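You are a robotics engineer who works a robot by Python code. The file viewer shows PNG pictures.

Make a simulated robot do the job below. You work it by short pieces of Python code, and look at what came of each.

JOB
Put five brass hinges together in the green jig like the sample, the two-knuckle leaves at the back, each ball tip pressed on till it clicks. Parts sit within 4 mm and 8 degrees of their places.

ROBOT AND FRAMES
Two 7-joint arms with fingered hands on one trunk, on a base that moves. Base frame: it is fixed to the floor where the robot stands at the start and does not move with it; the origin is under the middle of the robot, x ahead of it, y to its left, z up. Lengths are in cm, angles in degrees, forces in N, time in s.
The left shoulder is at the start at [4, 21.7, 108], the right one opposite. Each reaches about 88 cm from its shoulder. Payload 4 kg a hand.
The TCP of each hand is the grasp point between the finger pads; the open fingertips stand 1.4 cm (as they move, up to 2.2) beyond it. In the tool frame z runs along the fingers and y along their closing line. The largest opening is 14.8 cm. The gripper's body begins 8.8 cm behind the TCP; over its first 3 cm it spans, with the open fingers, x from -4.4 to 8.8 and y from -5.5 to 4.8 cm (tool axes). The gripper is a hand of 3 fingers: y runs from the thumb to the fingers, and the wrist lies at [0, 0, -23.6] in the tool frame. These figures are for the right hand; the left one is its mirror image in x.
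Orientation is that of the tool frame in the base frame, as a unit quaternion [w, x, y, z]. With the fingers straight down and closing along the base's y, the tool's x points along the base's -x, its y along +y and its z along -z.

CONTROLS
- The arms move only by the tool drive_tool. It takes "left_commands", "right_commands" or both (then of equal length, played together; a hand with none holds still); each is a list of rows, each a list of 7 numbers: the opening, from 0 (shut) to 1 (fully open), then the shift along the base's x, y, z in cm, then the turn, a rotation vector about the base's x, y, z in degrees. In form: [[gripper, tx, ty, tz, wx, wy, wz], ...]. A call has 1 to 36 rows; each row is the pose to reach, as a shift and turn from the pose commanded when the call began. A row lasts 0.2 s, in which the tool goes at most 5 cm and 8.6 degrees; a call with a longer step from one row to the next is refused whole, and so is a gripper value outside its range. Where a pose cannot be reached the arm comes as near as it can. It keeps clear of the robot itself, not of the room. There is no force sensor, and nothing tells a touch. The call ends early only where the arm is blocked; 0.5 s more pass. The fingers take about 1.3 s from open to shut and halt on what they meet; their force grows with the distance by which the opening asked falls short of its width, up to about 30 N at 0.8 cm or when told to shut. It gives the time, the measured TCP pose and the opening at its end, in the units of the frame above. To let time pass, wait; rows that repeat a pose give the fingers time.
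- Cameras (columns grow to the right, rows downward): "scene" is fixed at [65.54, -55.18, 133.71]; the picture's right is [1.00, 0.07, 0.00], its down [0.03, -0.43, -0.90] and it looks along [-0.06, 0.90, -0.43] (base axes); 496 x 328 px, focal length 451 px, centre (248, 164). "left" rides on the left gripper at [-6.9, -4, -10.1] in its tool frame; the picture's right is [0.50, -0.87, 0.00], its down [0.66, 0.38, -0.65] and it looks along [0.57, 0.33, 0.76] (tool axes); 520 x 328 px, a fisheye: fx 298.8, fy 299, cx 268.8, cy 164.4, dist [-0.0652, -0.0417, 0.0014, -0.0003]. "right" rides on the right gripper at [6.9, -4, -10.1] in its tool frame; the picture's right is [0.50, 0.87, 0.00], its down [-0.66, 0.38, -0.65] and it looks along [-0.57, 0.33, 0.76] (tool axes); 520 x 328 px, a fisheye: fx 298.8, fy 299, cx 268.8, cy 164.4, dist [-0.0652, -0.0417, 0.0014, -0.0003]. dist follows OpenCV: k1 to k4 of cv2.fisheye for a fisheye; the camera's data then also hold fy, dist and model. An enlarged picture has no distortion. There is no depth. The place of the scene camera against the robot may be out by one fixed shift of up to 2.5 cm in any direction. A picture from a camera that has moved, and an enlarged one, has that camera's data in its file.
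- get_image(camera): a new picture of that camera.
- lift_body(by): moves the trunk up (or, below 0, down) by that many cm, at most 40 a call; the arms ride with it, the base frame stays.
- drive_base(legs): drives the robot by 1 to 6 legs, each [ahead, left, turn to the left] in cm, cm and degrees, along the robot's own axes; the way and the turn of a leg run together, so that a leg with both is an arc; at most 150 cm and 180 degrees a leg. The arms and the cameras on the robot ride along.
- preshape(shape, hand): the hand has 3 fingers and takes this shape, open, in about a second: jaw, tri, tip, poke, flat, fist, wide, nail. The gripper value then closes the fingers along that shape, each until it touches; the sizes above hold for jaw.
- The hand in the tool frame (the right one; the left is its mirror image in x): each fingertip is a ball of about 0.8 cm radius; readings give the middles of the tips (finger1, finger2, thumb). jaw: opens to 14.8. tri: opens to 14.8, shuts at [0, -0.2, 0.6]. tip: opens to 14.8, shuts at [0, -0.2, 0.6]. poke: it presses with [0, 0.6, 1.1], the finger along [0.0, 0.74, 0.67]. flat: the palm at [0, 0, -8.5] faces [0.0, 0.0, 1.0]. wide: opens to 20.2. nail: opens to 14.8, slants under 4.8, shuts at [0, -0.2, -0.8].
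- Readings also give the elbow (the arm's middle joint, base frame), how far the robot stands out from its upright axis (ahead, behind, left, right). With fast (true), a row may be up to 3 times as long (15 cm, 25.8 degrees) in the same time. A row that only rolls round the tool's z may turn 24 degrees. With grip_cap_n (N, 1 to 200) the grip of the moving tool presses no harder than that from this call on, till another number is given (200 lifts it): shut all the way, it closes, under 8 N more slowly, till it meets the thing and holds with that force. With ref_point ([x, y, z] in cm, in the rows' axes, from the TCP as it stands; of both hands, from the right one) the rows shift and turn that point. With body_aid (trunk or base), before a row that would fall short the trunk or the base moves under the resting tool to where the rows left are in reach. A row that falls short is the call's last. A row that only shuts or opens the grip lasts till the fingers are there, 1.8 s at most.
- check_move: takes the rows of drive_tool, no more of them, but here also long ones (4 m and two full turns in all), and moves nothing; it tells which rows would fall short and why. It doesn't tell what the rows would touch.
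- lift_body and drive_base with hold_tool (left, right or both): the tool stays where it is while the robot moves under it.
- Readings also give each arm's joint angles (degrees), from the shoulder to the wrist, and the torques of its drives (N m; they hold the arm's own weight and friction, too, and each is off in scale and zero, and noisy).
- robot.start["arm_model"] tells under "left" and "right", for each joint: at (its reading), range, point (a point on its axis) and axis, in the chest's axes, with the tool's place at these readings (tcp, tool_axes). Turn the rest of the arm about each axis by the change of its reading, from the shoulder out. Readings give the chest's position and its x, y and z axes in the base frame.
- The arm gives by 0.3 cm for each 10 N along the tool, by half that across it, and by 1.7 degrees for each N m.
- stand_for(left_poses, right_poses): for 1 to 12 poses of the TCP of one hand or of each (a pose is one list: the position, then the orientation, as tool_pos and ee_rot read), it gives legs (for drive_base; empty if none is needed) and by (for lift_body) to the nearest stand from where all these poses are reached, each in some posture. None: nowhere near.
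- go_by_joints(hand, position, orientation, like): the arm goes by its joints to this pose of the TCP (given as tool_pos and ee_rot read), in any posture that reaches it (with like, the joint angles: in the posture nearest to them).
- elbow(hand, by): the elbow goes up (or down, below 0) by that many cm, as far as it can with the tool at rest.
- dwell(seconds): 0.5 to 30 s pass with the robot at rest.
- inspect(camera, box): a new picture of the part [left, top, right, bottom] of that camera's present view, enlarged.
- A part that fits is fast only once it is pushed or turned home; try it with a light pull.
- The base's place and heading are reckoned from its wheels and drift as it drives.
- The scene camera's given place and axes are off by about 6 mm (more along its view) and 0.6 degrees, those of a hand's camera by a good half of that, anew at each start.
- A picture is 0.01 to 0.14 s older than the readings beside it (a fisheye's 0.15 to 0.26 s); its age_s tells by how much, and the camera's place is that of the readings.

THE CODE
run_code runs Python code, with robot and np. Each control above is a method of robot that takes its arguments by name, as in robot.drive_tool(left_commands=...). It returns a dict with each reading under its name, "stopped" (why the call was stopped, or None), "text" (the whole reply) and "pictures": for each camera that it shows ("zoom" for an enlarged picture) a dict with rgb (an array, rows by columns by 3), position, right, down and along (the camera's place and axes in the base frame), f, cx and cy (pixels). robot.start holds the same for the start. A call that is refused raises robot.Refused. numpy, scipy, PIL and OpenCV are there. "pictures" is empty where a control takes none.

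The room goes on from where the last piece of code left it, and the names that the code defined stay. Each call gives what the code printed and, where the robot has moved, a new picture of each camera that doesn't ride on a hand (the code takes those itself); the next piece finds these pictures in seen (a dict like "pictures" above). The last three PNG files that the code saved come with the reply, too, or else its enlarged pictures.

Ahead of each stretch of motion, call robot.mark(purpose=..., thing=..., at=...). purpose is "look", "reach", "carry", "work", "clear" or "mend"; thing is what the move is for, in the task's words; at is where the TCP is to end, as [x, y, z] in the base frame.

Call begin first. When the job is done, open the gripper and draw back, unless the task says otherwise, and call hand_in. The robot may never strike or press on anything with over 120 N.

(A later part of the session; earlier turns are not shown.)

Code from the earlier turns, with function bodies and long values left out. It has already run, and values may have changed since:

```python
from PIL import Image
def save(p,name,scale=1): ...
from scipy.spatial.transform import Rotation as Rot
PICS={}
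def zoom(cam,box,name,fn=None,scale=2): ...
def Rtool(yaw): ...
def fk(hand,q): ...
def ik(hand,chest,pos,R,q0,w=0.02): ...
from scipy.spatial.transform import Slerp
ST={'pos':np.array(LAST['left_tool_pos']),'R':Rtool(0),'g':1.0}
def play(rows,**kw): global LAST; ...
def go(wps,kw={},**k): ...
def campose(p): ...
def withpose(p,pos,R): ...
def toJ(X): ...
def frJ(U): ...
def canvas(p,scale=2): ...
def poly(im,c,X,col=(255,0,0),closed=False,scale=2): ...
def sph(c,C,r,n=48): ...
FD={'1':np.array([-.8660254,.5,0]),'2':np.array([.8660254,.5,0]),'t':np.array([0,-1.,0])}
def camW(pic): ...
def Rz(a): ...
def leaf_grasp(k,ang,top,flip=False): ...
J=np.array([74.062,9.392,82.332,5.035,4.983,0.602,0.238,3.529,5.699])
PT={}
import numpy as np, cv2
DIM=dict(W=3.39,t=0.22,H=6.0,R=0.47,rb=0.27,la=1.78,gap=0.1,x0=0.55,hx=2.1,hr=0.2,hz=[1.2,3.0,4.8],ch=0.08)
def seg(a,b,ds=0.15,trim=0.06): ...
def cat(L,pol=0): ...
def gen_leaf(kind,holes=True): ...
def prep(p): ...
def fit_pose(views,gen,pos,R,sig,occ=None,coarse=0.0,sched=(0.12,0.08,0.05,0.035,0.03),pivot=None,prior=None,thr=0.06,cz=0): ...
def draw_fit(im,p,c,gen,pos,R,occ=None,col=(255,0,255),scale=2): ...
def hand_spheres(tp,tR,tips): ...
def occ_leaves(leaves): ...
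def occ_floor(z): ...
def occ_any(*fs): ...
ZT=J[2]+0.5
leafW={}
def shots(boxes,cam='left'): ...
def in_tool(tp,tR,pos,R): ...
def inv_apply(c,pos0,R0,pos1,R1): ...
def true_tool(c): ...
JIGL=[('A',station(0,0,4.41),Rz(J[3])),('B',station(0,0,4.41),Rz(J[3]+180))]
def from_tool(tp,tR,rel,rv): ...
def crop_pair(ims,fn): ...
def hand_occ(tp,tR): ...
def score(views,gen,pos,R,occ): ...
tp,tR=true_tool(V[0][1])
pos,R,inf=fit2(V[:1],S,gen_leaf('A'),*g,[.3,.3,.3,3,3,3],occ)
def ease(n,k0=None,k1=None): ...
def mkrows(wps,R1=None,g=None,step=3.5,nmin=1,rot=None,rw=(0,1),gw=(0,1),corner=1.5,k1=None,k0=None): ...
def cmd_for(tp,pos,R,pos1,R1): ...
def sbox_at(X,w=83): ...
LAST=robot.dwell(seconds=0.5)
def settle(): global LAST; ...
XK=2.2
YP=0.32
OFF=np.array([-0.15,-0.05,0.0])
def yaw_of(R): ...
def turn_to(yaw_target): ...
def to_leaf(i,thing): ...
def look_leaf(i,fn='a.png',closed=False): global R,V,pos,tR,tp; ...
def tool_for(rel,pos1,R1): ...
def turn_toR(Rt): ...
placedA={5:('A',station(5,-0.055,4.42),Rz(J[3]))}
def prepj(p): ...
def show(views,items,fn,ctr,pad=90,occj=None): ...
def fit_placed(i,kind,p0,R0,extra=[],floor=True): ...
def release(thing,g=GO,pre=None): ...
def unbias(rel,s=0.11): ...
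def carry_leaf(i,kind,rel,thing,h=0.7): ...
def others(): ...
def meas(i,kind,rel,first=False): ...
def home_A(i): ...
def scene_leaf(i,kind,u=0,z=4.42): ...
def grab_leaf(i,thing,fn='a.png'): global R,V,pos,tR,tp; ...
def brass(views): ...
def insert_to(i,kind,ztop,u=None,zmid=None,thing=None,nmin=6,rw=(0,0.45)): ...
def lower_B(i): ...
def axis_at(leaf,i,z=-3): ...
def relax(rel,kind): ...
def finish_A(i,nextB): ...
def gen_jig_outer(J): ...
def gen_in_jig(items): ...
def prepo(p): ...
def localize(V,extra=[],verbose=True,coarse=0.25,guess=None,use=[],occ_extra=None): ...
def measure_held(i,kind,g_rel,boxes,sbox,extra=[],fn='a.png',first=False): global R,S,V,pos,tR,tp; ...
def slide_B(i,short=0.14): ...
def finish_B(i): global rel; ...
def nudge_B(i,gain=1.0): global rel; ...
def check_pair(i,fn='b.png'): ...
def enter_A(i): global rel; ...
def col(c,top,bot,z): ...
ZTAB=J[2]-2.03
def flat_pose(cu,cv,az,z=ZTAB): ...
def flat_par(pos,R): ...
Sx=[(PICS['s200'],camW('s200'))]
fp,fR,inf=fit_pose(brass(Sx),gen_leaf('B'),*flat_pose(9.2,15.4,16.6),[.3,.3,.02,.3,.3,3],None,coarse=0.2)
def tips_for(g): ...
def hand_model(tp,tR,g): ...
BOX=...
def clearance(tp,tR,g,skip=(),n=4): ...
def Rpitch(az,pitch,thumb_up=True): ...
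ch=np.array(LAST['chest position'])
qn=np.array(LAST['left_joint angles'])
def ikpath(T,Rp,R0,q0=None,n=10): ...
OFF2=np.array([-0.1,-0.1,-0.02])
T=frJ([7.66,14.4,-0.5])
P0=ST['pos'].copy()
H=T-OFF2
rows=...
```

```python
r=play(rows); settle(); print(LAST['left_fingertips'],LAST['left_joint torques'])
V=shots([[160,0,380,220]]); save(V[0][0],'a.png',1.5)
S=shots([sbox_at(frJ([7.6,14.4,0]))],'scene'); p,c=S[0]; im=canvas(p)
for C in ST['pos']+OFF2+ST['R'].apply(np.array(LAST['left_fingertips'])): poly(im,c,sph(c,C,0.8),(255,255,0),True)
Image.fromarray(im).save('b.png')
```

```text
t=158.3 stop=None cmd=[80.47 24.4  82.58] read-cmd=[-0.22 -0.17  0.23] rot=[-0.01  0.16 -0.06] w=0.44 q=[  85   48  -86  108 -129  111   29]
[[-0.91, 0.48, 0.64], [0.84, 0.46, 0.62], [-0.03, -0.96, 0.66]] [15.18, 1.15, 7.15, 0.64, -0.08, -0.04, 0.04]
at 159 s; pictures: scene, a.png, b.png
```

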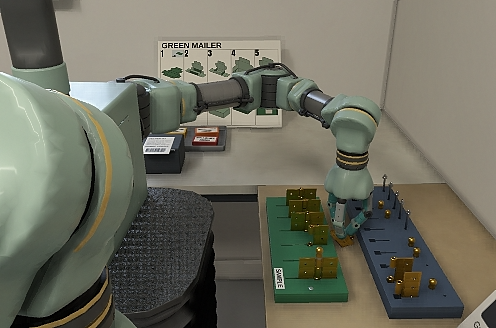

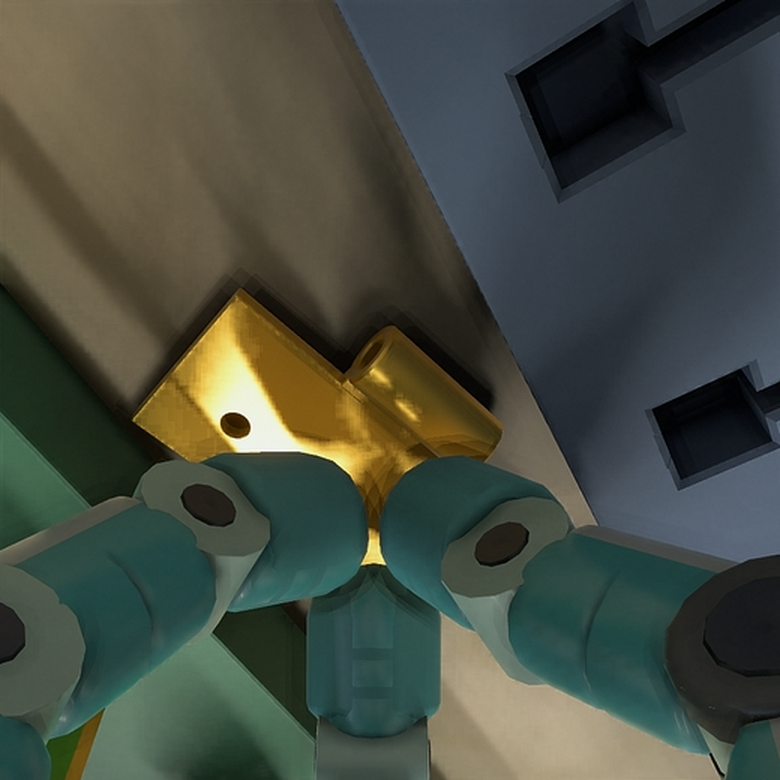

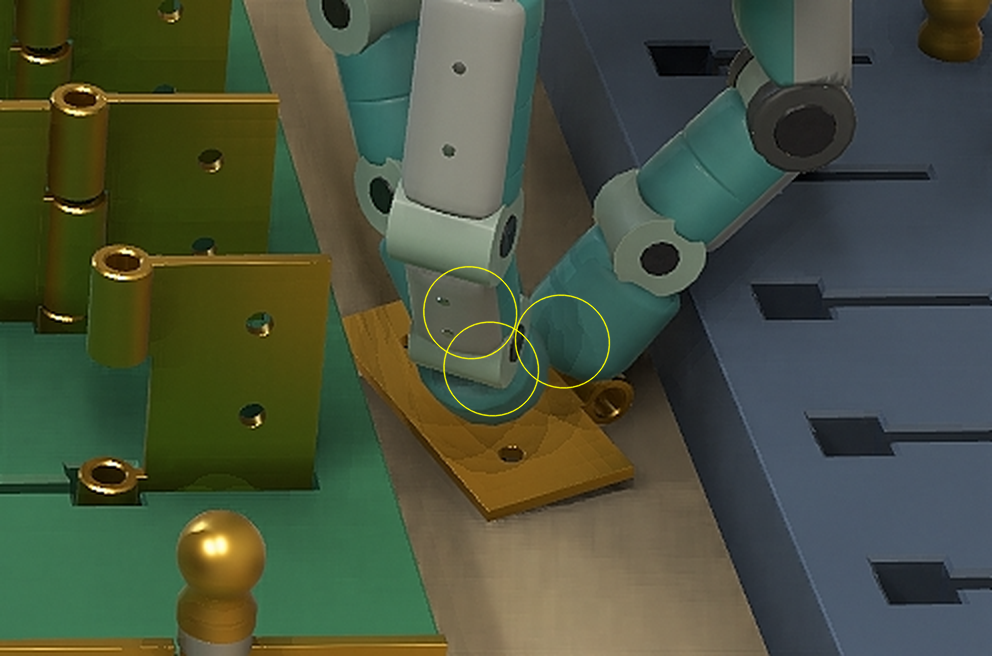

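```python
P0=ST['pos'].copy(); a=P0+Rz(J[3]).apply([-0.12,0,-0.95]); b=a+Rz(J[3]).apply([0.1,3,0])
robot.mark(purpose='mend',thing='fallen one-knuckle leaf',at=b.tolist())
r=go([a],nmin=4,g=0.02); print(r['left_fingertips'],r['left_joint torques'])
r=go([b],nmin=6); settle(); print(LAST['left_fingertips'],LAST['left_joint torques'])
V=shots([[160,0,380,220]]); save(V[0][0],'a.png',1.3)
S=shots([sbox_at(frJ([7.6,16,0]))],'scene'); save(S[0][0],'b.png',1.5)
```

```text
t=160.2 stop=None cmd=[80.35 24.39 81.63] read-cmd=[-0.09 -0.08  0.41] rot=[0.16 0.01 0.11] w=0.27 q=[  84   48  -86  109 -130  110   30]
[[-0.91, 0.48, 0.64], [0.84, 0.46, 0.62], [-0.02, -0.82, 0.62]] [12.92, 0.92, 5.73, 0.76, -0.08, 0.03, 0.06]
t=161.9 stop=None cmd=[80.19 27.38 81.63] read-cmd=[-0.25 -0.25  0.48] rot=[ 0.08 -0.08  0.27] w=0.28 q=[  84   52  -87  109 -129  109   26]
[[-0.91, 0.48, 0.64], [0.84, 0.46, 0.62], [0.02, -1.05, 0.53]] [12.97, 1.79, 5.37, 0.05, -0.41, 0.03, 0.07]
at 162 s; pictures: scene, a.png, b.png
```

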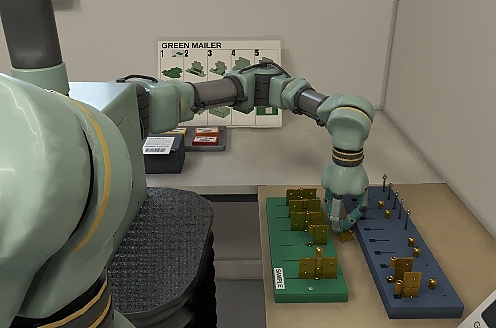

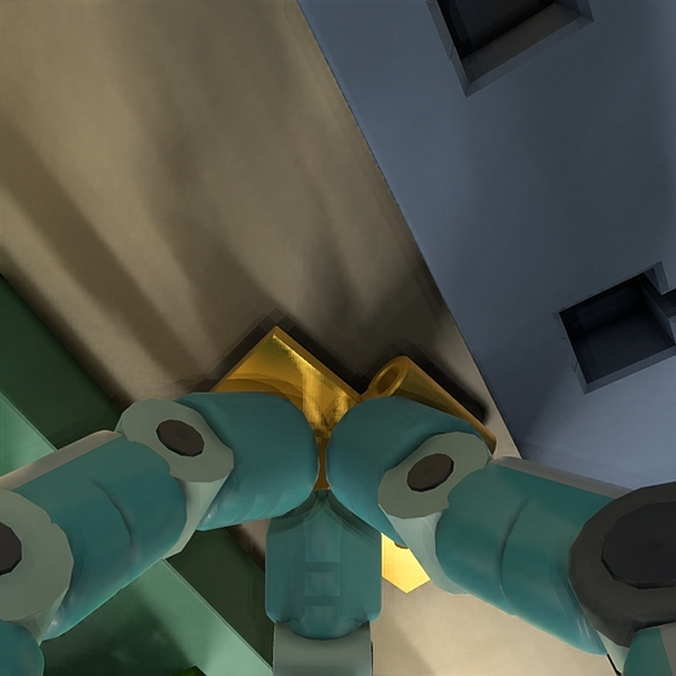

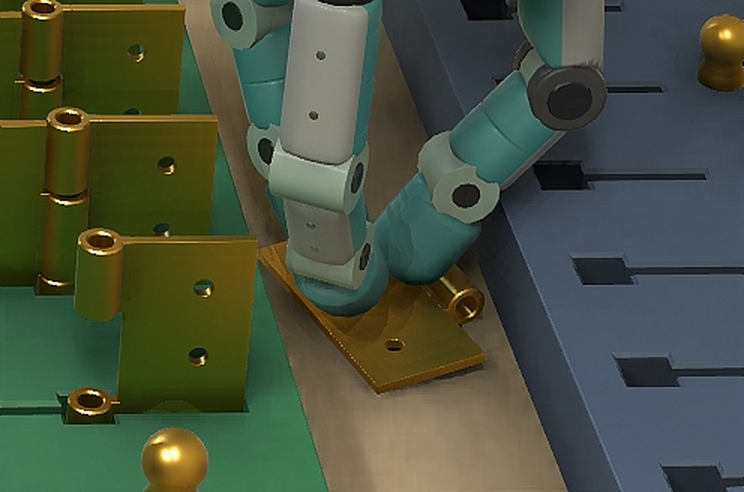

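```python
def fit_flat(S,cu,cv,az,z=ZTAB,rng=(0,),azs=(0,),urng=(0,),V=[]):
    occ=hand_occ(ST['pos']+OFF2,ST['R']); gen=gen_leaf('B'); W=brass(S+V); best=[]
    for dv in rng:
      for du in urng:
        for da in azs:
            c_=fit_pose(W,gen,*flat_pose(cu+du,cv+dv,az+da,z),[.4,.4,.02,.3,.3,4],occ,coarse=0.25,pivot=frJ([cu+du,cv+dv,-1.5])); best.append((score(W,gen,c_[0],c_[1],occ),c_))
    s_,c_=max(best,key=lambda x:x[0]); print('flat',flat_par(c_[0],c_[1]),round(s_,2),c_[2]['inl'])
    show(S+V,[(gen,c_[0],c_[1],occ,(255,0,255))],'c.png',c_[0]+c_[1].apply([[0,0,0],[3.4,0,-6],[0,0,-6],[3.4,0,0]]))
    return c_[0],c_[1]
fp,fR=fit_flat(S,9.3,17,22,rng=(-0.5,0,0.5,1,1.5),azs=(-4,0,4))
```

```text
flat [ 9.61 17.09 -1.55 17.59] 0.26 [(168, 206)]
at 162 s; pictures: c.png
```

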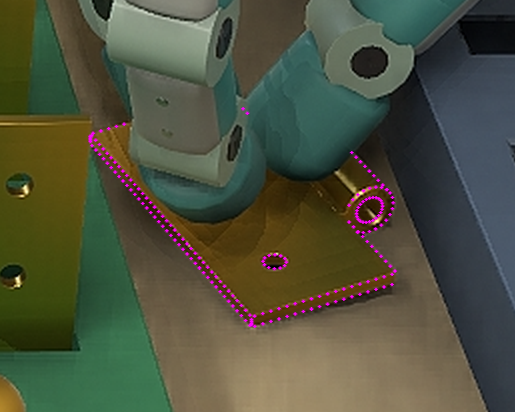

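```python
def jac(q,pt_tool=[0,0,1.3]):
    p,Rm,_=fk('left',q); X=p+Rm@np.array(pt_tool); Jm=[]
    for k in range(7):
        d=np.zeros(7);d[k]=0.01; p1,R1_,_=fk('left',q+d); Jm.append((p1+R1_@np.array(pt_tool)-X)/np.radians(0.01)/100)
    return np.array(Jm)
def force(t1,t0,q):
    w=1/np.array([.4,.4,.25,.25,.05,.05,.05]); Jm=jac(np.array(q)); F=np.linalg.lstsq(Jm*w[:,None],-(np.array(t1)-np.array(t0))*w,rcond=None)[0]; return Rz(-J[3]).apply(F).round(1)
T0=[15.18,1.15,7.15,0.64,-0.08,-0.04,0.04]; q=LAST['left_joint angles']
print(force([12.92,0.92,5.73,0.76,-0.08,0.03,0.06],T0,q),force(LAST['left_joint torques'],T0,q)); print(jac(np.array(q)).round(2))
save(zoom('left',[215,90,325,200],'l300a'),'a.png',1.5)
```

```text
[ 0.2 -0.2  4.8] [-0.6 -1.8  5.4]
[[ 0.27 -0.    0.43]
 [-0.05  0.45  0.01]
 [ 0.21 -0.14  0.3 ]
 [-0.21 -0.19  0.02]
 [-0.21 -0.14 -0.  ]
 [-0.2   0.08 -0.  ]
 [-0.    0.   -0.  ]]
at 162 s; pictures: a.png
```

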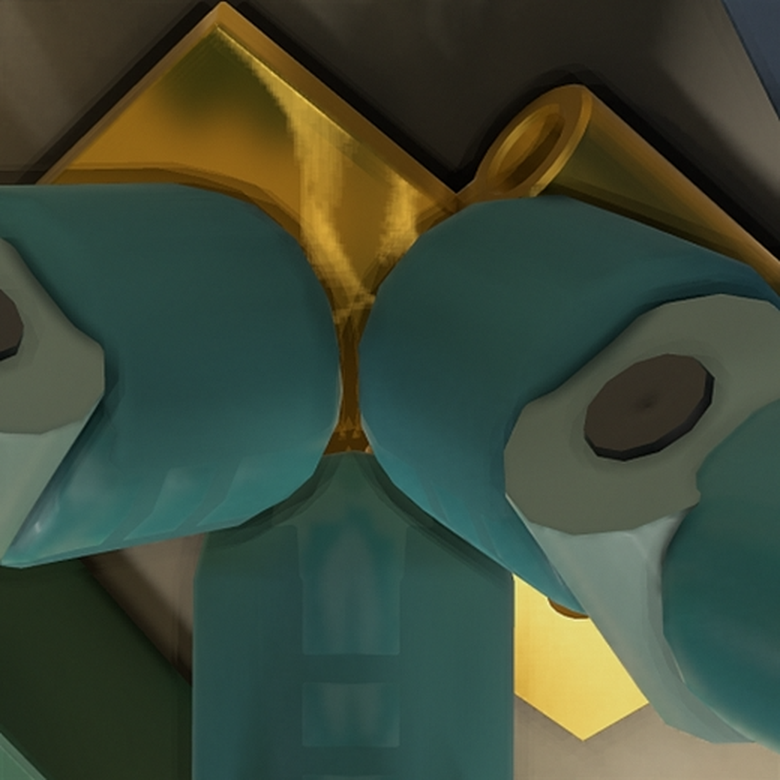

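```python
P0=ST['pos'].copy(); a=P0+Rz(J[3]).apply([0,0,-0.15]); b=a+Rz(J[3]).apply([0.1,2,0])
robot.mark(purpose='mend',thing='fallen one-knuckle leaf',at=b.tolist())
r=go([a,b],nmin=8,corner=0.05); print(force(r['left_joint torques'],T0,r['left_joint angles'])); settle(); print(LAST['left_fingertips'],force(LAST['left_joint torques'],T0,LAST['left_joint angles']))
S=shots([sbox_at(frJ([7.6,18,0]))],'scene')
fp,fR=fit_flat(S,9.6,17.1,18,rng=(0,0.5,1,1.5,2),azs=(-4,0,4))
```

```text
t=164.2 stop=None cmd=[80.11 29.38 81.48] read-cmd=[-0.27 -0.2   0.49] rot=[ 0.01 -0.16  0.27] w=0.31 q=[  85   54  -87  108 -128  109   24]
[-0.4 -2.   7.6]
[[-0.91, 0.48, 0.64], [0.84, 0.46, 0.62], [0.02, -1.05, 0.53]] [-0.4 -1.5  7.6]
flat [ 9.91 17.95 -1.56 15.28] 0.24 [(161, 224)]
at 165 s; pictures: scene, c.png
```

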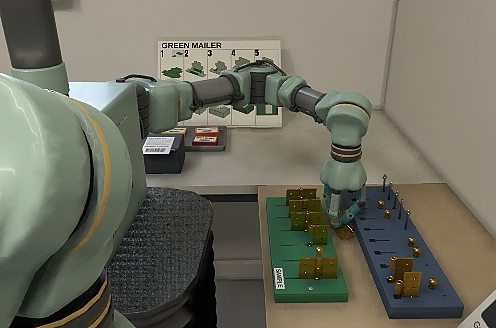

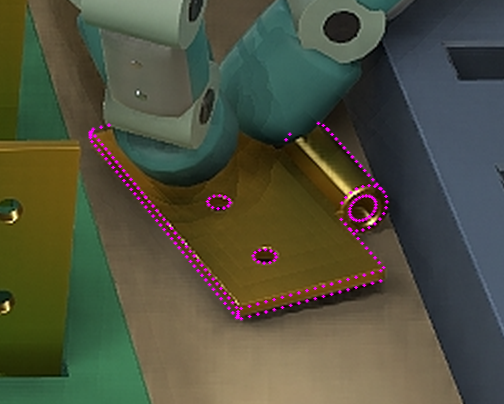

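```python
i=1; kind,k,Rl=leafW[i]; G=leaf_grasp(k+[0,0.1,0],5.06,87.47); H=G-OFF+[0,0,2.3]; P0=ST['pos'].copy()
robot.mark(purpose='reach',thing='two-knuckle leaf',at=G.tolist())
rows=mkrows([[P0[0],P0[1],92.5],[H[0],H[1],92.5],H],rot=turn_to(5.06),rw=(0.3,0.95),g=0.16,gw=(0.35,0.8),corner=[3,2.5],step=2.2)
print(min((clearance(ST['pos']+OFF2+r_[1:4],Rot.from_rotvec(np.radians(r_[4:]))*ST['R'],r_[0],('table',),n=1)[0] for r_ in rows),key=lambda x:x[1]))
play(rows); settle()
look_leaf(1)
S=shots([sbox_at(frJ([7.6,18,0]))],'scene'); fp,fR=fit_flat(S,9.9,17.95,15.3)
```

```text
('tray', 0.2)
t=169.1 stop=None cmd=[88.93  9.45 89.47] read-cmd=[-0.15 -0.09  0.24] rot=[ 0.12 -0.11  0.33] w=2.34 q=[ 100   21  -97   81 -115  107  -59]
leaf [-0.11  0.17  0.11 -0.13 -0.03  0.09] [(170, 212)] (array([-2.513, -0.219, -2.028]), array([-0.23,  0.03, -0.29])) camdata-cmd [ 0.05 -0.04  0.14]
flat [ 9.9  17.76 -1.56 14.94] 0.32 [(251, 266)]
at 170 s; pictures: scene, a.png, c.png
```

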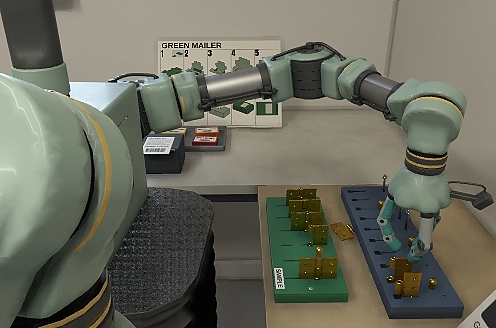

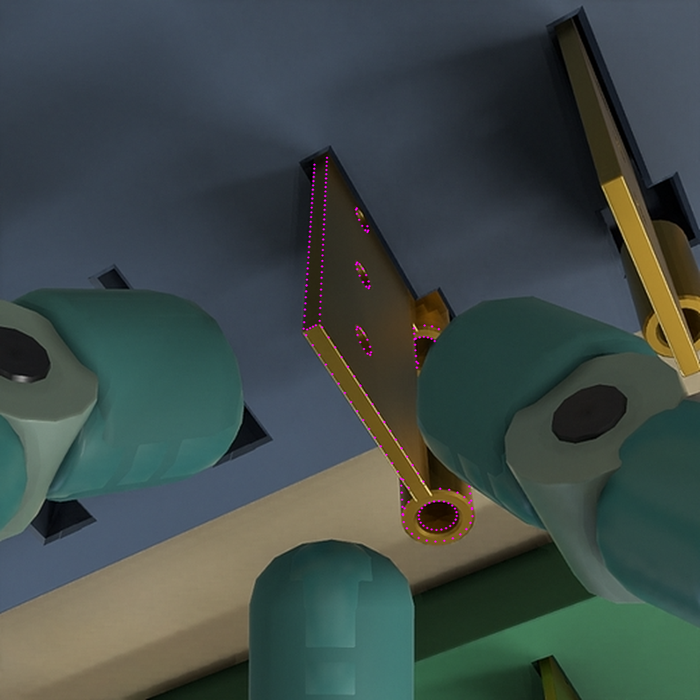

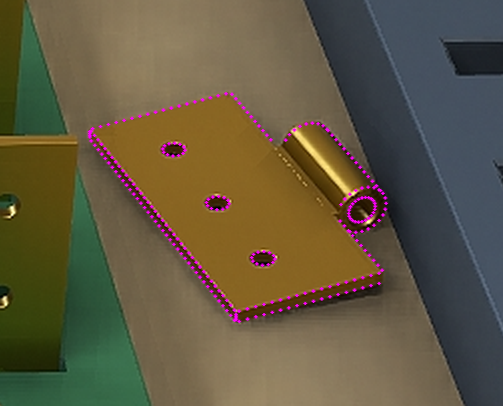

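```python
def grab_leaf(i,thing,fn='a.png',depth=1.2,cap=15):
    global tp,tR,pos,R,V
    kind=leafW[i][0]; flip=kind=='B'
    ang=yaw_of(R*Rtool(0)); Rg=Rtool(ang+(180 if flip else 0))
    G=pos+R.apply([XK,0,-depth])+Rz(ang).apply([0,(YP-0.03)*(-1 if flip else 1),0.6])
    d=G-tp; cR=Rg*tR.inv()*ST['R']; cp=ST['pos']+d
    robot.mark(purpose='reach',thing=thing,at=cp.tolist())
    rows=mkrows([cp+[0,0,0.7+depth],cp],R1=cR,nmin=5,rw=(0,0.6),corner=0.4,k1=1.5)
    rows.append([0.0,*rows[-1][1:]])
    r=play(rows,grip_cap_n=cap); settle(); print(LAST['left_fingertips'],LAST['left_grip_width'])
    V=shots([[185,40,355,250]]); tp,tR=true_tool(V[0][1]); occ=occ_any(hand_occ(tp,tR),occ_floor(ZT))
    rel0=in_tool(G,Rg,pos,R); g=from_tool(tp,tR,rel0[0]+[0,0,0.15],rel0[1])
    pos,R,inf=fit_pose(V,gen_leaf(kind),*g,[.3,.3,.08,2,1,2],occ,coarse=0.25,sched=(0.15,0.1,0.07,0.05,0.035,0.03))
    rel=in_tool(tp,tR,pos,R); print('held',inf['x'].round(2),inf['inl'],rel)
    p,c=V[0]; im=canvas(p); draw_fit(im,p,c,gen_leaf(kind),pos,R,occ); Image.fromarray(im).resize((600,600),Image.LANCZOS).save(fn)
    return rel
rel=relax(unbias(grab_leaf(1,'two-knuckle leaf','b.png')),'A')
carry_leaf(1,'A',rel,'two-knuckle leaf',0.6)
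rel=meas(1,'A',rel,True)
```

```text
t=172.3 stop=None cmd=[88.61  9.48 86.84] read-cmd=[-0.31 -0.01  0.07] rot=[ 0.1  -0.04  0.16] w=0.06 q=[  96   21  -96   83 -118  106  -57]
[[-0.59, 0.35, 0.6], [0.64, 0.33, 0.57], [0.05, -0.81, 0.58]] 0.06
held [ 0.25  0.11  0.11 -1.9  -0.81 -0.1 ] [(137, 186)] (array([-1.945, -0.198,  0.856]), array([-2.1 , -0.66, -0.1 ]))
t=176.1 stop=None cmd=[75.64 14.77 87.99] read-cmd=[-0.15 -0.15  0.2 ] rot=[0.22 0.23 0.22] w=0.06 q=[  98   36  -94  117 -118  108  -39]
[[-0.46, 0.46, 0.42], [0.5, 0.45, 0.56], [0.05, -0.81, 0.58]] [67.84, 41.0, 112.47]
loc [-0.09 -0.04  0.1  -0.04  0.07  0.01] [(53, 71), (2, 16), (46, 82), (16, 72)]
tool-cmd [ 0.001 -0.081 -0.125] [0.21 0.22 0.21]
[0.46 0.46 0.57 0.57 0.57 0.57 0.57] [(148, 229), (170, 223)] (array([-1.972, -0.242,  0.808]), array([-0.81, -0.63,  0.57]))
top [ 0.145 -0.028  6.535] bottom knuckle [0.122 0.01  0.535] bottom outer [3.527 0.062 0.523] tilt [0.37 0.22 0.88]
at 177 s; pictures: scene, b.png, a.png
```

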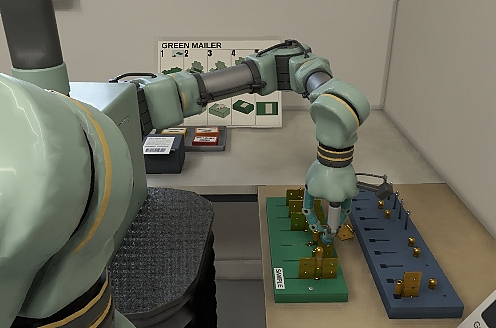

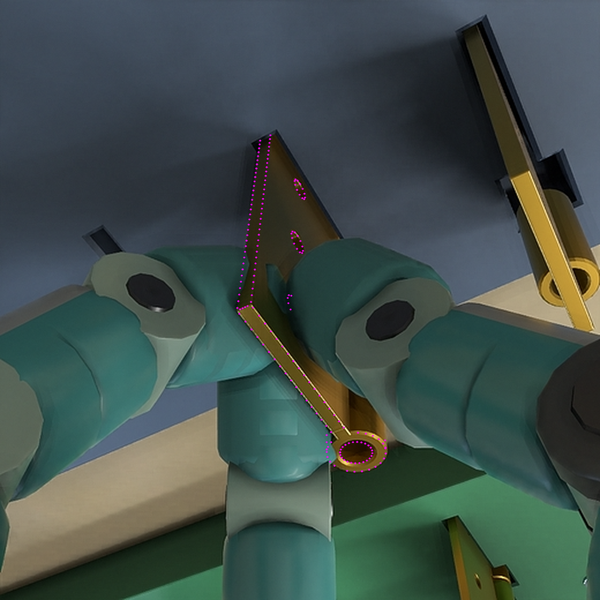

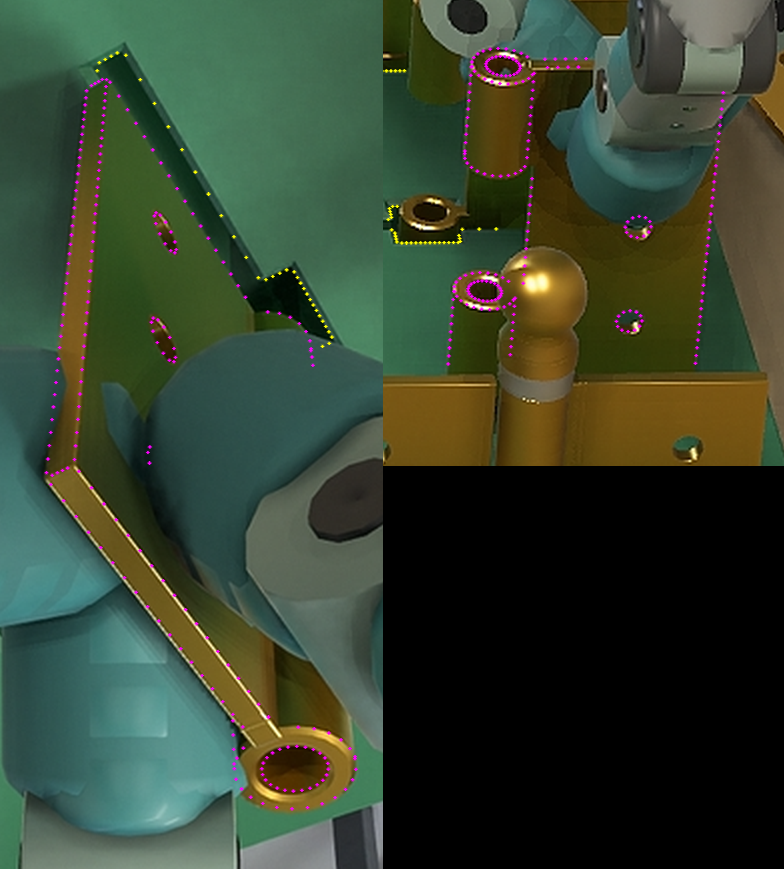

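```python
insert_to(1,'A',5.7,u=0.0,zmid=6.3,nmin=7,rw=(0,0.4)); rel=meas(1,'A',rel)
```

```text
t=178.2 stop=None cmd=[75.51 14.75 87.16] read-cmd=[-0.19 -0.02  0.17] rot=[ 0.01 -0.    0.3 ] w=0.06 q=[  97   37  -94  118 -118  107  -39]
loc [-0.12 -0.04 -0.02 -0.05  0.04 -0.04] [(17, 34), (1, 14), (30, 64), (15, 64)]
tool-cmd [ 0.035 -0.076 -0.013] [ 0.05 -0.08  0.5 ]
[0.59 0.59 0.59] [(116, 197), (159, 210)] (array([-1.963, -0.245,  0.815]), array([-0.74, -0.64,  0.48]))
top [ 0.04  -0.01   5.811] bottom knuckle [ 0.07  -0.022 -0.189] bottom outer [ 3.475 -0.01  -0.172] tilt [-0.12 -0.29  0.21]
at 179 s; pictures: scene, a.png
```

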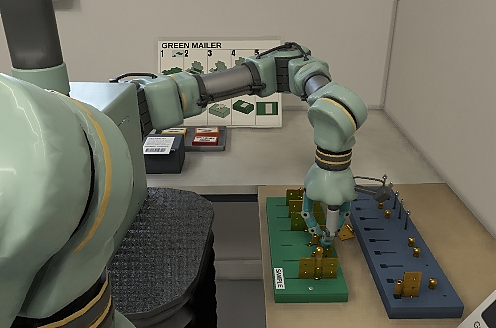

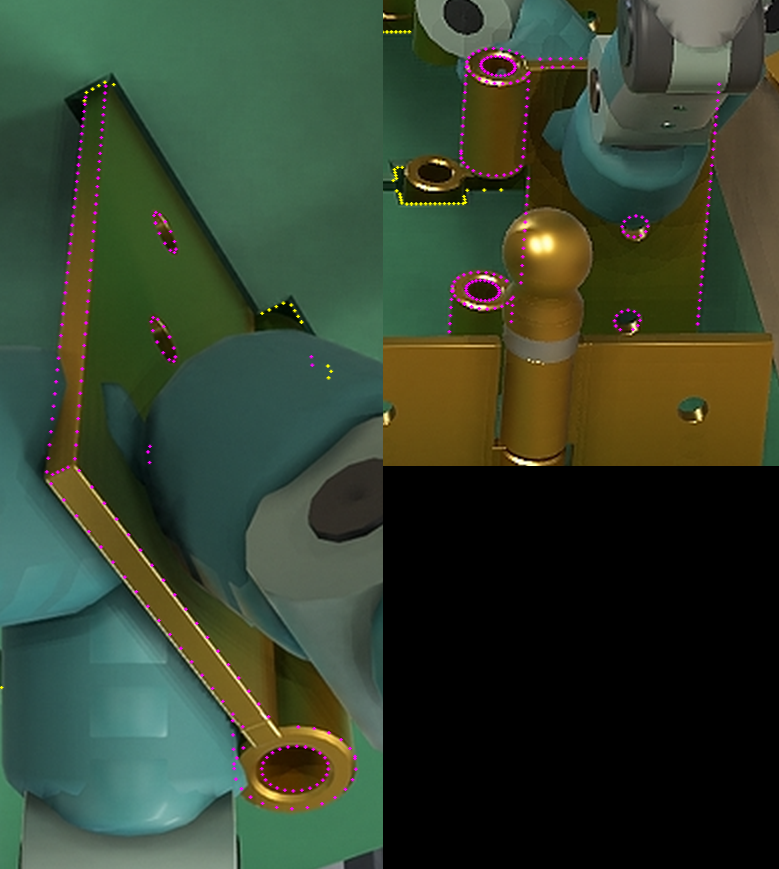

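```python
home_A(1)
a,S=scene_leaf(1,'A')
assert abs(toJ(a[1])[2]-4.42)<0.22
release('two-knuckle leaf',g=0.14)
leafW[0]=('B',leafW[0][1]+[0,0.12,0],Rz(5.5))
to_leaf(0,'one-knuckle leaf')
look_leaf(0)
placedA[1],S=scene_leaf(1,'A'); save(S[0][0],'b.png',1.5)
```

```text
t=179.8 stop=None cmd=[75.48 14.75 85.79] read-cmd=[-0.26 -0.1   0.29] rot=[ 0.01 -0.    0.3 ] w=0.06 q=[  94   37  -93  119 -121  107  -38]
A [(107, 129)] top [-0.009 -0.     4.418] bottom knuckle [-0.048  0.002 -1.582] bottom outer [ 3.357e+00  1.000e-03 -1.604e+00] tilt [ 0.02  0.37 -0.01]
t=180.9 stop=None cmd=[75.48 14.75 85.79] read-cmd=[-0.27 -0.11  0.31] rot=[ 0.01 -0.    0.3 ] w=2.06 q=[  94   37  -93  119 -121  107  -38]
t=186.7 stop=None cmd=[89.32  5.07 89.47] read-cmd=[-0.35 -0.06  0.25] rot=[ 0.35 -0.1   0.12] w=2.39 q=[  89   14  -77   77 -140  127  112]
leaf [ 0.05  0.01  0.09 -2.21  0.69 -0.69] [(163, 201)] (array([ 2.114, -0.351, -2.1  ]), array([ -1.4 ,  -3.73, 179.35])) camdata-cmd [-0.18 -0.1   0.19]
A [(150, 176)] top [ 4.700e-02 -4.000e-03  4.426e+00] bottom knuckle [ 0.037  0.016 -1.574] bottom outer [ 3.442  0.023 -1.58 ] tilt [0.19 0.09 0.11]
at 187 s; pictures: scene, a.png, b.png
```

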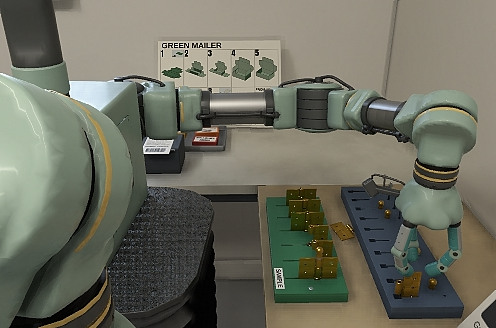

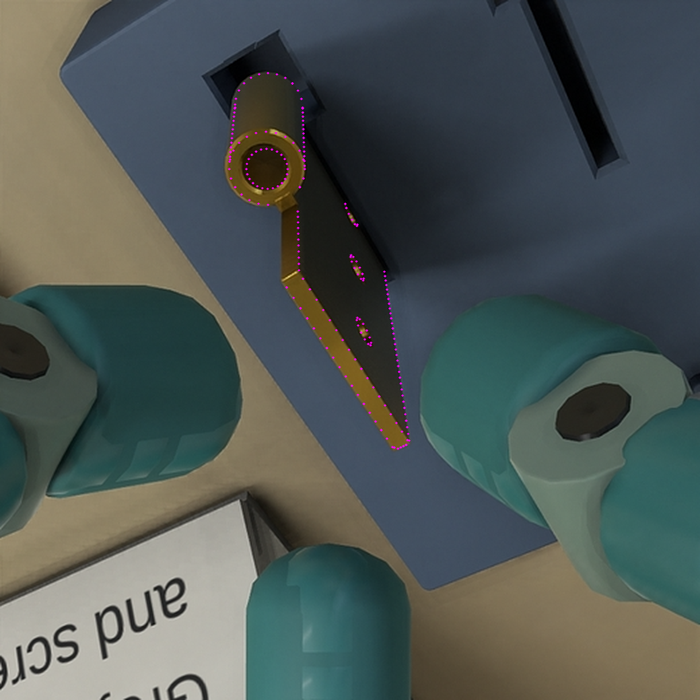

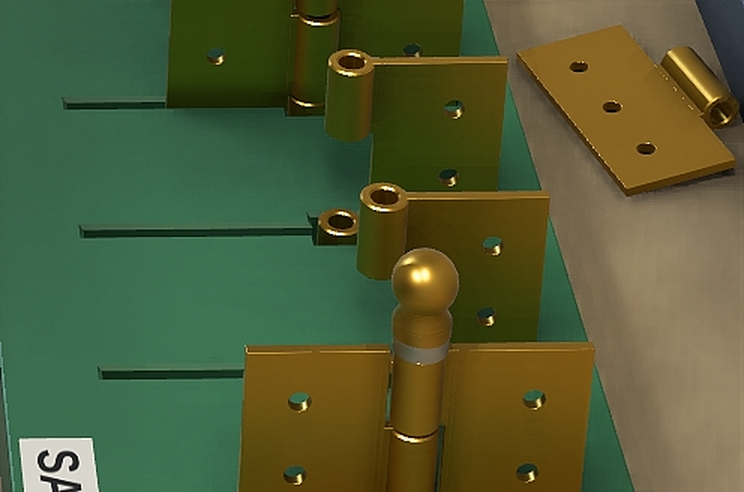

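```python
XK=2.3
rel=relax(unbias(grab_leaf(0,'one-knuckle leaf','b.png',depth=1.7),0.15),'B')
AZP=4.0; RP=Rz(J[3]+AZP)
def pusher(u,v,h): return frJ([u,v,-2.03+h+6.0])+RP.apply([-1.6,0,0])
T,Rt=tool_for(rel,pusher(8.55,12.6,1.0),RP); H=T-OFF2; P0=ST['pos'].copy()
robot.mark(purpose='mend',thing='fallen one-knuckle leaf',at=H.tolist())
rows=mkrows([P0+[0,0,3.0],[H[0],H[1]-5,P0[2]+3.0],[H[0],H[1],P0[2]+2.0],H],rot=turn_toR(Rt),rw=(0.3,0.8),corner=[1.3,2,1.0],step=2.0,k0=4)
print(min((clearance(ST['pos']+OFF2+r_[1:4],Rot.from_rotvec(np.radians(r_[4:]))*ST['R'],0,('table',),n=1)[0] for r_ in rows),key=lambda x:x[1]))
for r_ in rows:
    g=from_tool(ST['pos']+OFF2+r_[1:4],Rot.from_rotvec(np.radians(r_[4:]))*ST['R'],*rel); print(toJ(g[0]+g[1].apply([[-0.475,0,-6],[3.4,0,-6]])).round(1).tolist())
```

```text
t=189.8 stop=None cmd=[89.47  5.07 86.24] read-cmd=[-0.19 -0.26  0.14] rot=[0.02 0.01 0.05] w=0.33 q=[  85   14  -77   77 -141  124  113]
[[-0.39, 0.43, 0.53], [0.68, 0.4, 0.48], [0.05, -0.89, 0.6]] 0.3
held [-0.13 -0.09  0.09  0.75 -0.68  0.46] [(123, 168)] (array([ 2.408, -0.274,  1.373]), array([   0.22,    2.27, -179.52]))
('tray', 1.91)
[[12.1, -5.5, -0.6], [16.0, -5.5, -0.6]]
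[[12.1, -5.5, -0.0], [16.0, -5.5, -0.0]]
[[12.1, -5.5, 1.3], [16.0, -5.5, 1.3]]
[[11.6, -4.4, 2.3], [15.4, -4.4, 2.3]]
[[10.8, -2.7, 2.3], [14.6, -2.7, 2.3]]
[[10.0, -1.0, 2.3], [13.9, -1.0, 2.3]]
[[9.2, 0.7, 2.3], [13.1, 0.8, 2.3]]
[[8.4, 2.4, 2.3], [12.3, 2.5, 2.3]]
[[7.6, 4.1, 2.3], [11.5, 4.2, 2.3]]
[[6.8, 5.8, 2.3], [10.7, 6.0, 2.3]]
[[6.3, 7.6, 2.2], [10.2, 7.8, 2.2]]
[[6.2, 9.4, 1.9], [10.1, 9.6, 1.9]]
[[6.4, 11.2, 1.5], [10.2, 11.5, 1.5]]
[[6.5, 12.4, 0.6], [10.3, 12.7, 0.6]]
[[6.5, 12.5, -0.5], [10.3, 12.7, -0.5]]
[[6.5, 12.5, -1.0], [10.3, 12.7, -1.0]]
[[6.5, 12.5, -1.0], [10.3, 12.7, -1.0]]
at 190 s; pictures: scene, b.png
```

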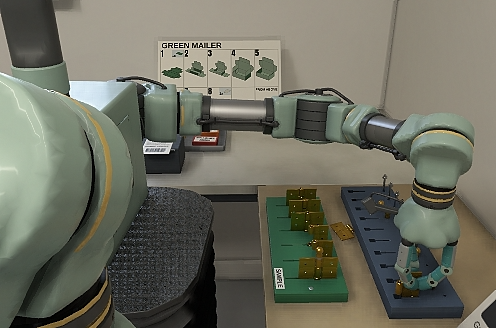

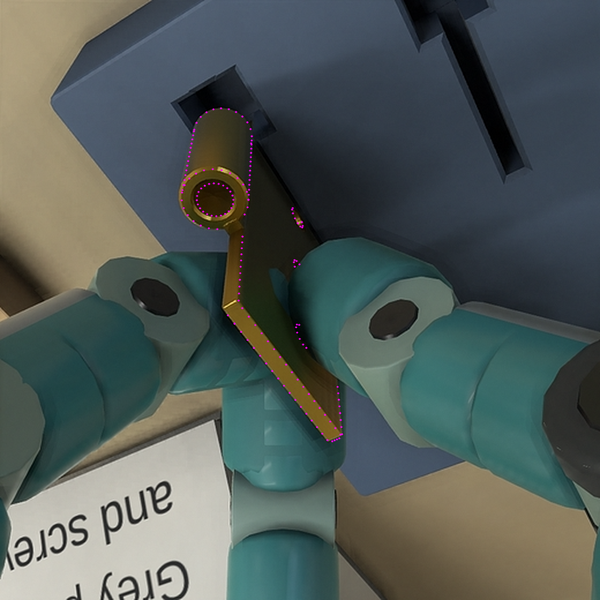

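```python
play(rows); settle(); print(LAST['left_fingertips'])
def measure_free(g_rel,sX,fn='a.png',tilts=(-3,-1.5,0,1.5,3),boxes=[[185,20,365,250]],sig=[.15,.15,.15,2,2,2]):
    """held leaf, hand camera placed by the command, the offset found from the scene view"""
    global tp,tR,pos,R,V,S
    V=shots(boxes); S=shots([sbox_at(sX)],'scene'); tp,tR=true_tool(V[0][1]); t1=ST['pos']+OFF2
    V=[(p,withpose(c,c['position']+t1-tp,campose(c)[1])) for p,c in V]; tp=t1
    g=from_tool(tp,tR,*g_rel); occ=hand_occ(tp,tR); gen=gen_leaf('B'); cands=[]; piv=tp+tR.apply([0,-0.28,0.5])
    for a in tilts:
        D=Rot.from_rotvec(np.radians(a)*g[1].apply([1,0,0]))
        cands.append(fit_pose(brass(V),gen,piv+D.apply(g[0]-piv),D*g[1],[.05,.1,.05,2,2,2],occ,sched=(0.14,0.1,0.07,0.05,0.035,0.03),pivot=piv))
    sc_=[score(brass(V),gen,c_[0],c_[1],occ) for c_ in cands]; pos,R,inf=cands[int(np.argmax(sc_))]; rel=unbias(in_tool(tp,tR,pos,R),0.12); print(np.round(sc_,2),inf['inl'],rel)
    ph=(pos,R); pos,R=from_tool(tp,tR,*rel)
    occs=occ_any(occ,occ_leaves(JIGL+others()))
    p1,R1_,inf=fit_pose(brass(S),gen,pos,R,[.2,.05,.2,.2,1,.2],occs,coarse=0.15,cz=0.2); print('scene shift',inf['x'].round(2),inf['inl'])
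    pos,R=p1,R1_; print('bottom edge',toJ(pos+R.apply([[0.55,0,-6],[3.4,0,-6]])).round(2).tolist(),'tilt',np.degrees(Rz(-J[3]).apply((R*RP.inv()).as_rotvec())).round(1))
    ims=[]
    for (p,c),q in ((V[0],ph),(S[0],(pos,R))):
        im=canvas(p); draw_fit(im,p,c,gen,*q,occ); ims.append(im)
    crop_pair([cv2.resize(ims[0],(656,656),interpolation=cv2.INTER_AREA),ims[1][:,200:800]],fn); return rel
rel=measure_free(rel,frJ([8.5,13,1]))
```

```text
t=194.0 stop=None cmd=[82.29 22.6  85.91] read-cmd=[-0.16  0.01  0.11] rot=[ 0.14 -0.02  0.12] w=0.3 q=[  82   43  -76  104 -138  125  115]
[[-0.39, 0.43, 0.53], [0.68, 0.4, 0.48], [0.05, -0.89, 0.6]]
[0.23 0.23 0.23 0.22 0.22] [(134, 195)] (array([ 2.32421375, -0.18506462,  1.18161134]), array([  -0.38,    3.35, -178.61]))
scene shift [-0.16  0.02  0.12  0.04 -1.99  0.05] [(134, 174)]
bottom edge [[7.62, 12.4, -0.94], [10.46, 12.65, -0.83]] tilt [-1.5 -2.4  1. ]
at 195 s; pictures: scene, a.png
```

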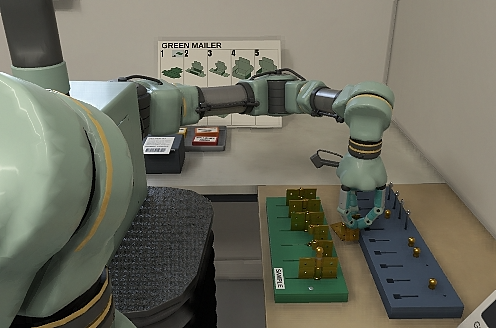

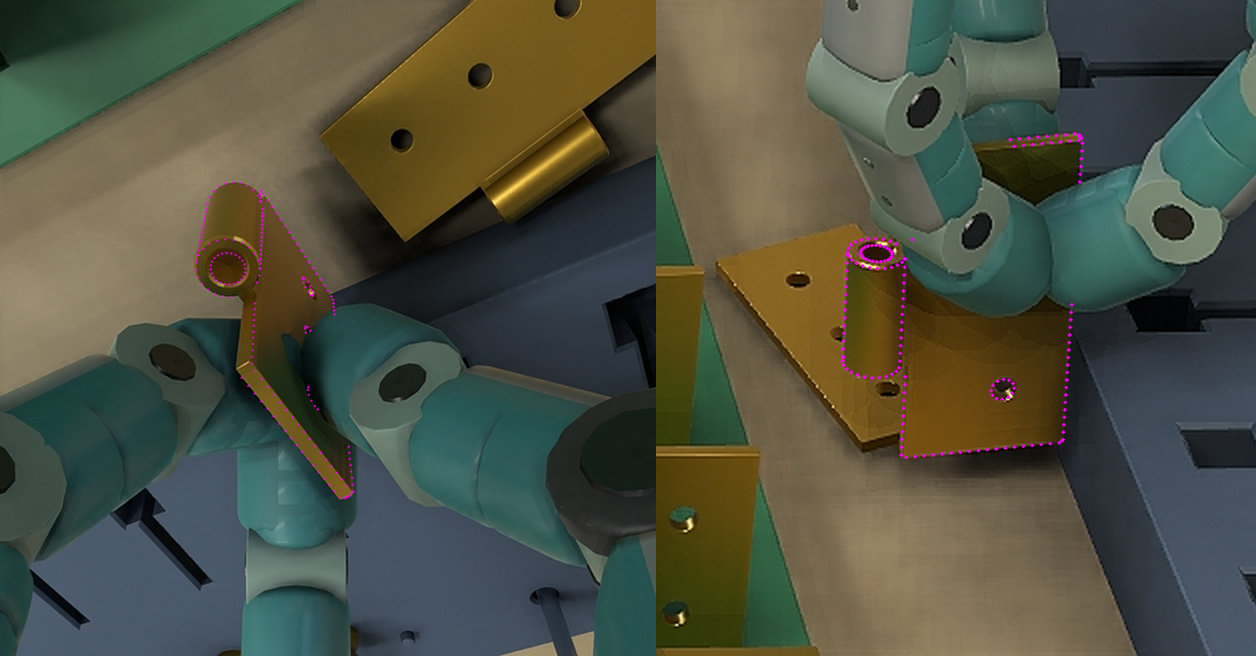

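```python
def gen_edges(segs):
    out=cat([seg(a,b,0.3) for a,b in segs]); return lambda o:out
EDG=[([4.78,-3.5,0],[4.78,28.7,0]),([10.9,-7.5,0.5],[10.9,32.7,0.5])]
def loc_on(V,items,edges=EDG,occ=None,coarse=0.25,sig=[.2,.2,.12,.1,.1,.1]):
    tp,tR=true_tool(V[0][1]); occ=hand_occ(tp,tR) if occ is None else occ
    Vj=[({**p,'gen':gen_in_jig(items)},c) for p,c in brass(V)] if items else []
    if edges: Vj+=[({'rgb':p['rgb'],'_f':prep(p),'gen':gen_edges(edges)},c) for p,c in V]
    pos,R,inf=fit_pose(Vj,None,J[:3],Rz(J[3]),sig,occ,coarse=coarse,cz=0.15,pivot=tp,sched=(0.08,0.05,0.04,0.03))
    print('loc',inf['x'].round(2),inf['inl']); return [(p,inv_apply(c,J[:3],Rz(J[3]),pos,R)) for p,c in V]
def cmd_views(boxes):
    V=shots(boxes); tp,tR=true_tool(V[0][1]); t1=ST['pos']+OFF2
    return [(p,withpose(c,c['position']+t1-tp,campose(c)[1])) for p,c in V]
V=cmd_views([[185,20,365,250],[260,0,400,120]]); tp,tR=true_tool(V[0][1])
V=loc_on(V,[(gen_leaf('B'),fp,fR)],occ=occ_any(hand_occ(tp,tR),occ_leaves([('B',pos,R)]))); tp,tR=true_tool(V[0][1]); print(tp-ST['pos'])
occ=hand_occ(tp,tR); gen=gen_leaf('B')
pos,R,inf=fit_pose(brass(V[:1]+S),gen,pos,R,[.2,.2,.2,2,2,2],occ,coarse=0.15,cz=0.15,pivot=tp); rel=in_tool(tp,tR,pos,R); print(inf['inl'],rel)
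print('bottom edge',toJ(pos+R.apply([[0.55,0,-6],[3.4,0,-6]])).round(2).tolist(),'tilt',np.degrees(Rz(-J[3]).apply((R*RP.inv()).as_rotvec())).round(1))
show(V[:1]+S,[(gen,pos,R,occ,(255,0,255)),(gen,fp,fR,occ,(0,255,255))],'a.png',np.r_[pos+R.apply([[0,0,0],[3.4,0,-6],[-.5,0,-6],[3.4,0,0]]),fp+fR.apply([[0,0,-4],[3.4,0,-4]])],pad=50)
```

```text
loc [-0.06 -0.11  0.09  0.03 -0.05  0.04] [(129, 175), (166, 240), (31, 34), (31, 31)]
[-0.03608827  0.0112699  -0.11213432]
[(129, 195), (133, 174)] (array([ 2.5  , -0.244,  1.306]), array([  -3.39,    3.56, -178.02]))
bottom edge [[7.67, 12.54, -1.03], [10.5, 12.81, -0.92]] tilt [-1.4 -2.3  1.5]
at 195 s; pictures: a.png
```

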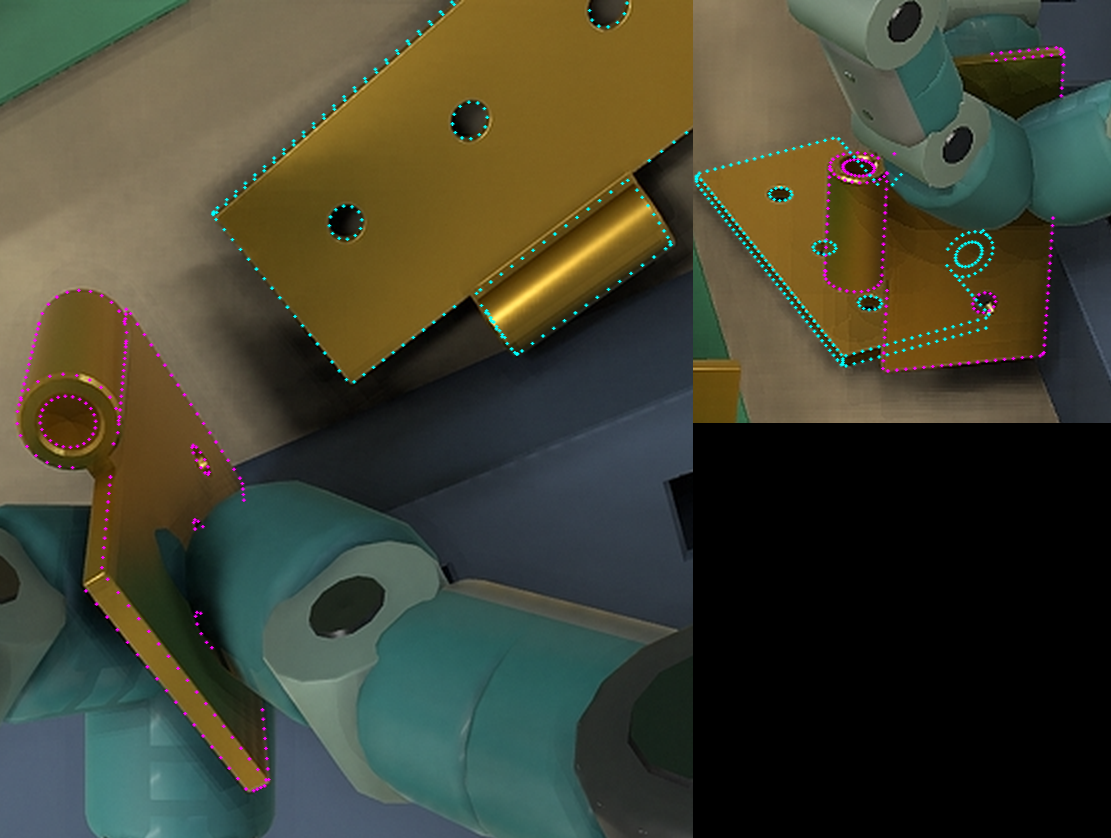

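```python
ref0=np.array([8.72,12.64,-1.03]); C0=ST['pos'].copy()
def refcmd(u,v,z=-1.97): return C0+Rz(J[3]).apply(np.array([u,v,z])-ref0)
robot.mark(purpose='mend',thing='fallen one-knuckle leaf',at=refcmd(8.15,17.5).tolist())
r=go([refcmd(8.55,13.0),refcmd(8.15,17.5)],step=0.7,corner=0.4); settle()
V=cmd_views([[185,0,425,240]]); save(V[0][0],'a.png',1.6)
S=shots([sbox_at(frJ([8,19,0]))],'scene'); save(S[0][0],'b.png',1.5)
```

```text
t=197.3 stop=None cmd=[81.29 27.39 84.97] read-cmd=[-0.29 -0.19  0.12] rot=[ 0.14 -0.02  0.12] w=0.3 q=[  81   50  -76  106 -137  123  111]
at 198 s; pictures: scene, a.png, b.png
```

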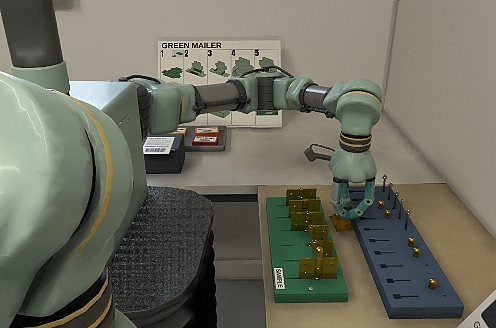

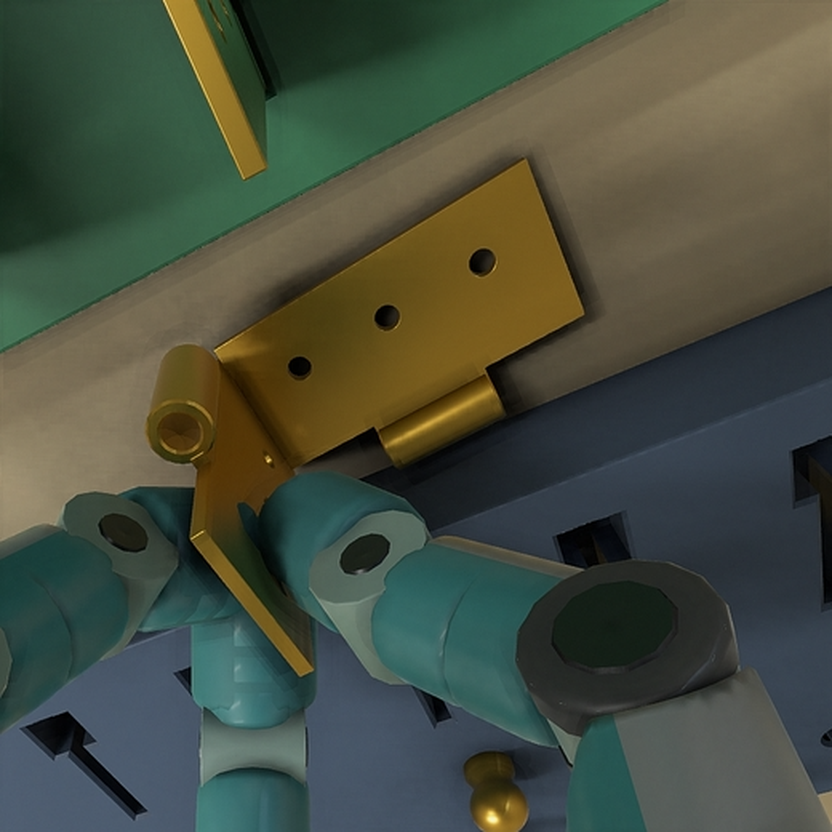

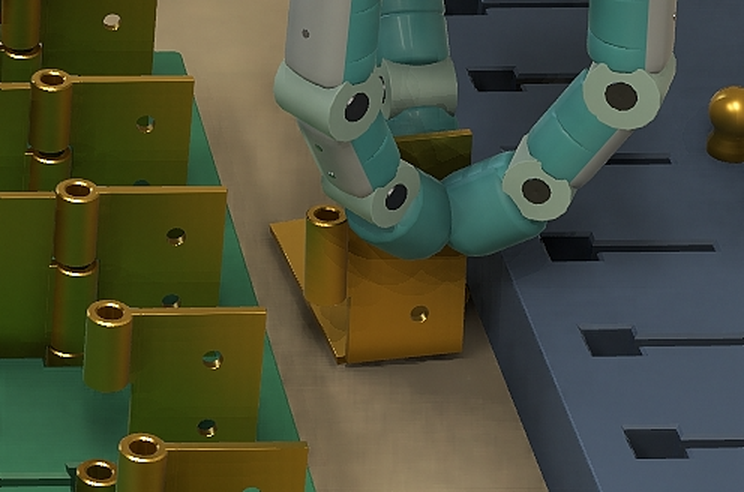

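```python
robot.mark(purpose='mend',thing='fallen one-knuckle leaf',at=refcmd(6.35,31.9).tolist())
r=go([refcmd(7.2,26.5),refcmd(7.05,29.5),refcmd(6.35,31.9)],step=1.0,corner=1.2); settle()
V=cmd_views([[185,0,425,240]]); save(V[0][0],'a.png',1.6)
S=shots([sbox_at(frJ([7,34,0]))],'scene'); save(S[0][0],'b.png',1.5)
```

```text
t=202.5 stop=None cmd=[78.22 41.58 84.97] read-cmd=[-0.16 -0.13  0.25] rot=[ 0.14 -0.02  0.12] w=0.3 q=[  80   68  -76  104 -133  118   94]
at 203 s; pictures: scene, a.png, b.png
```

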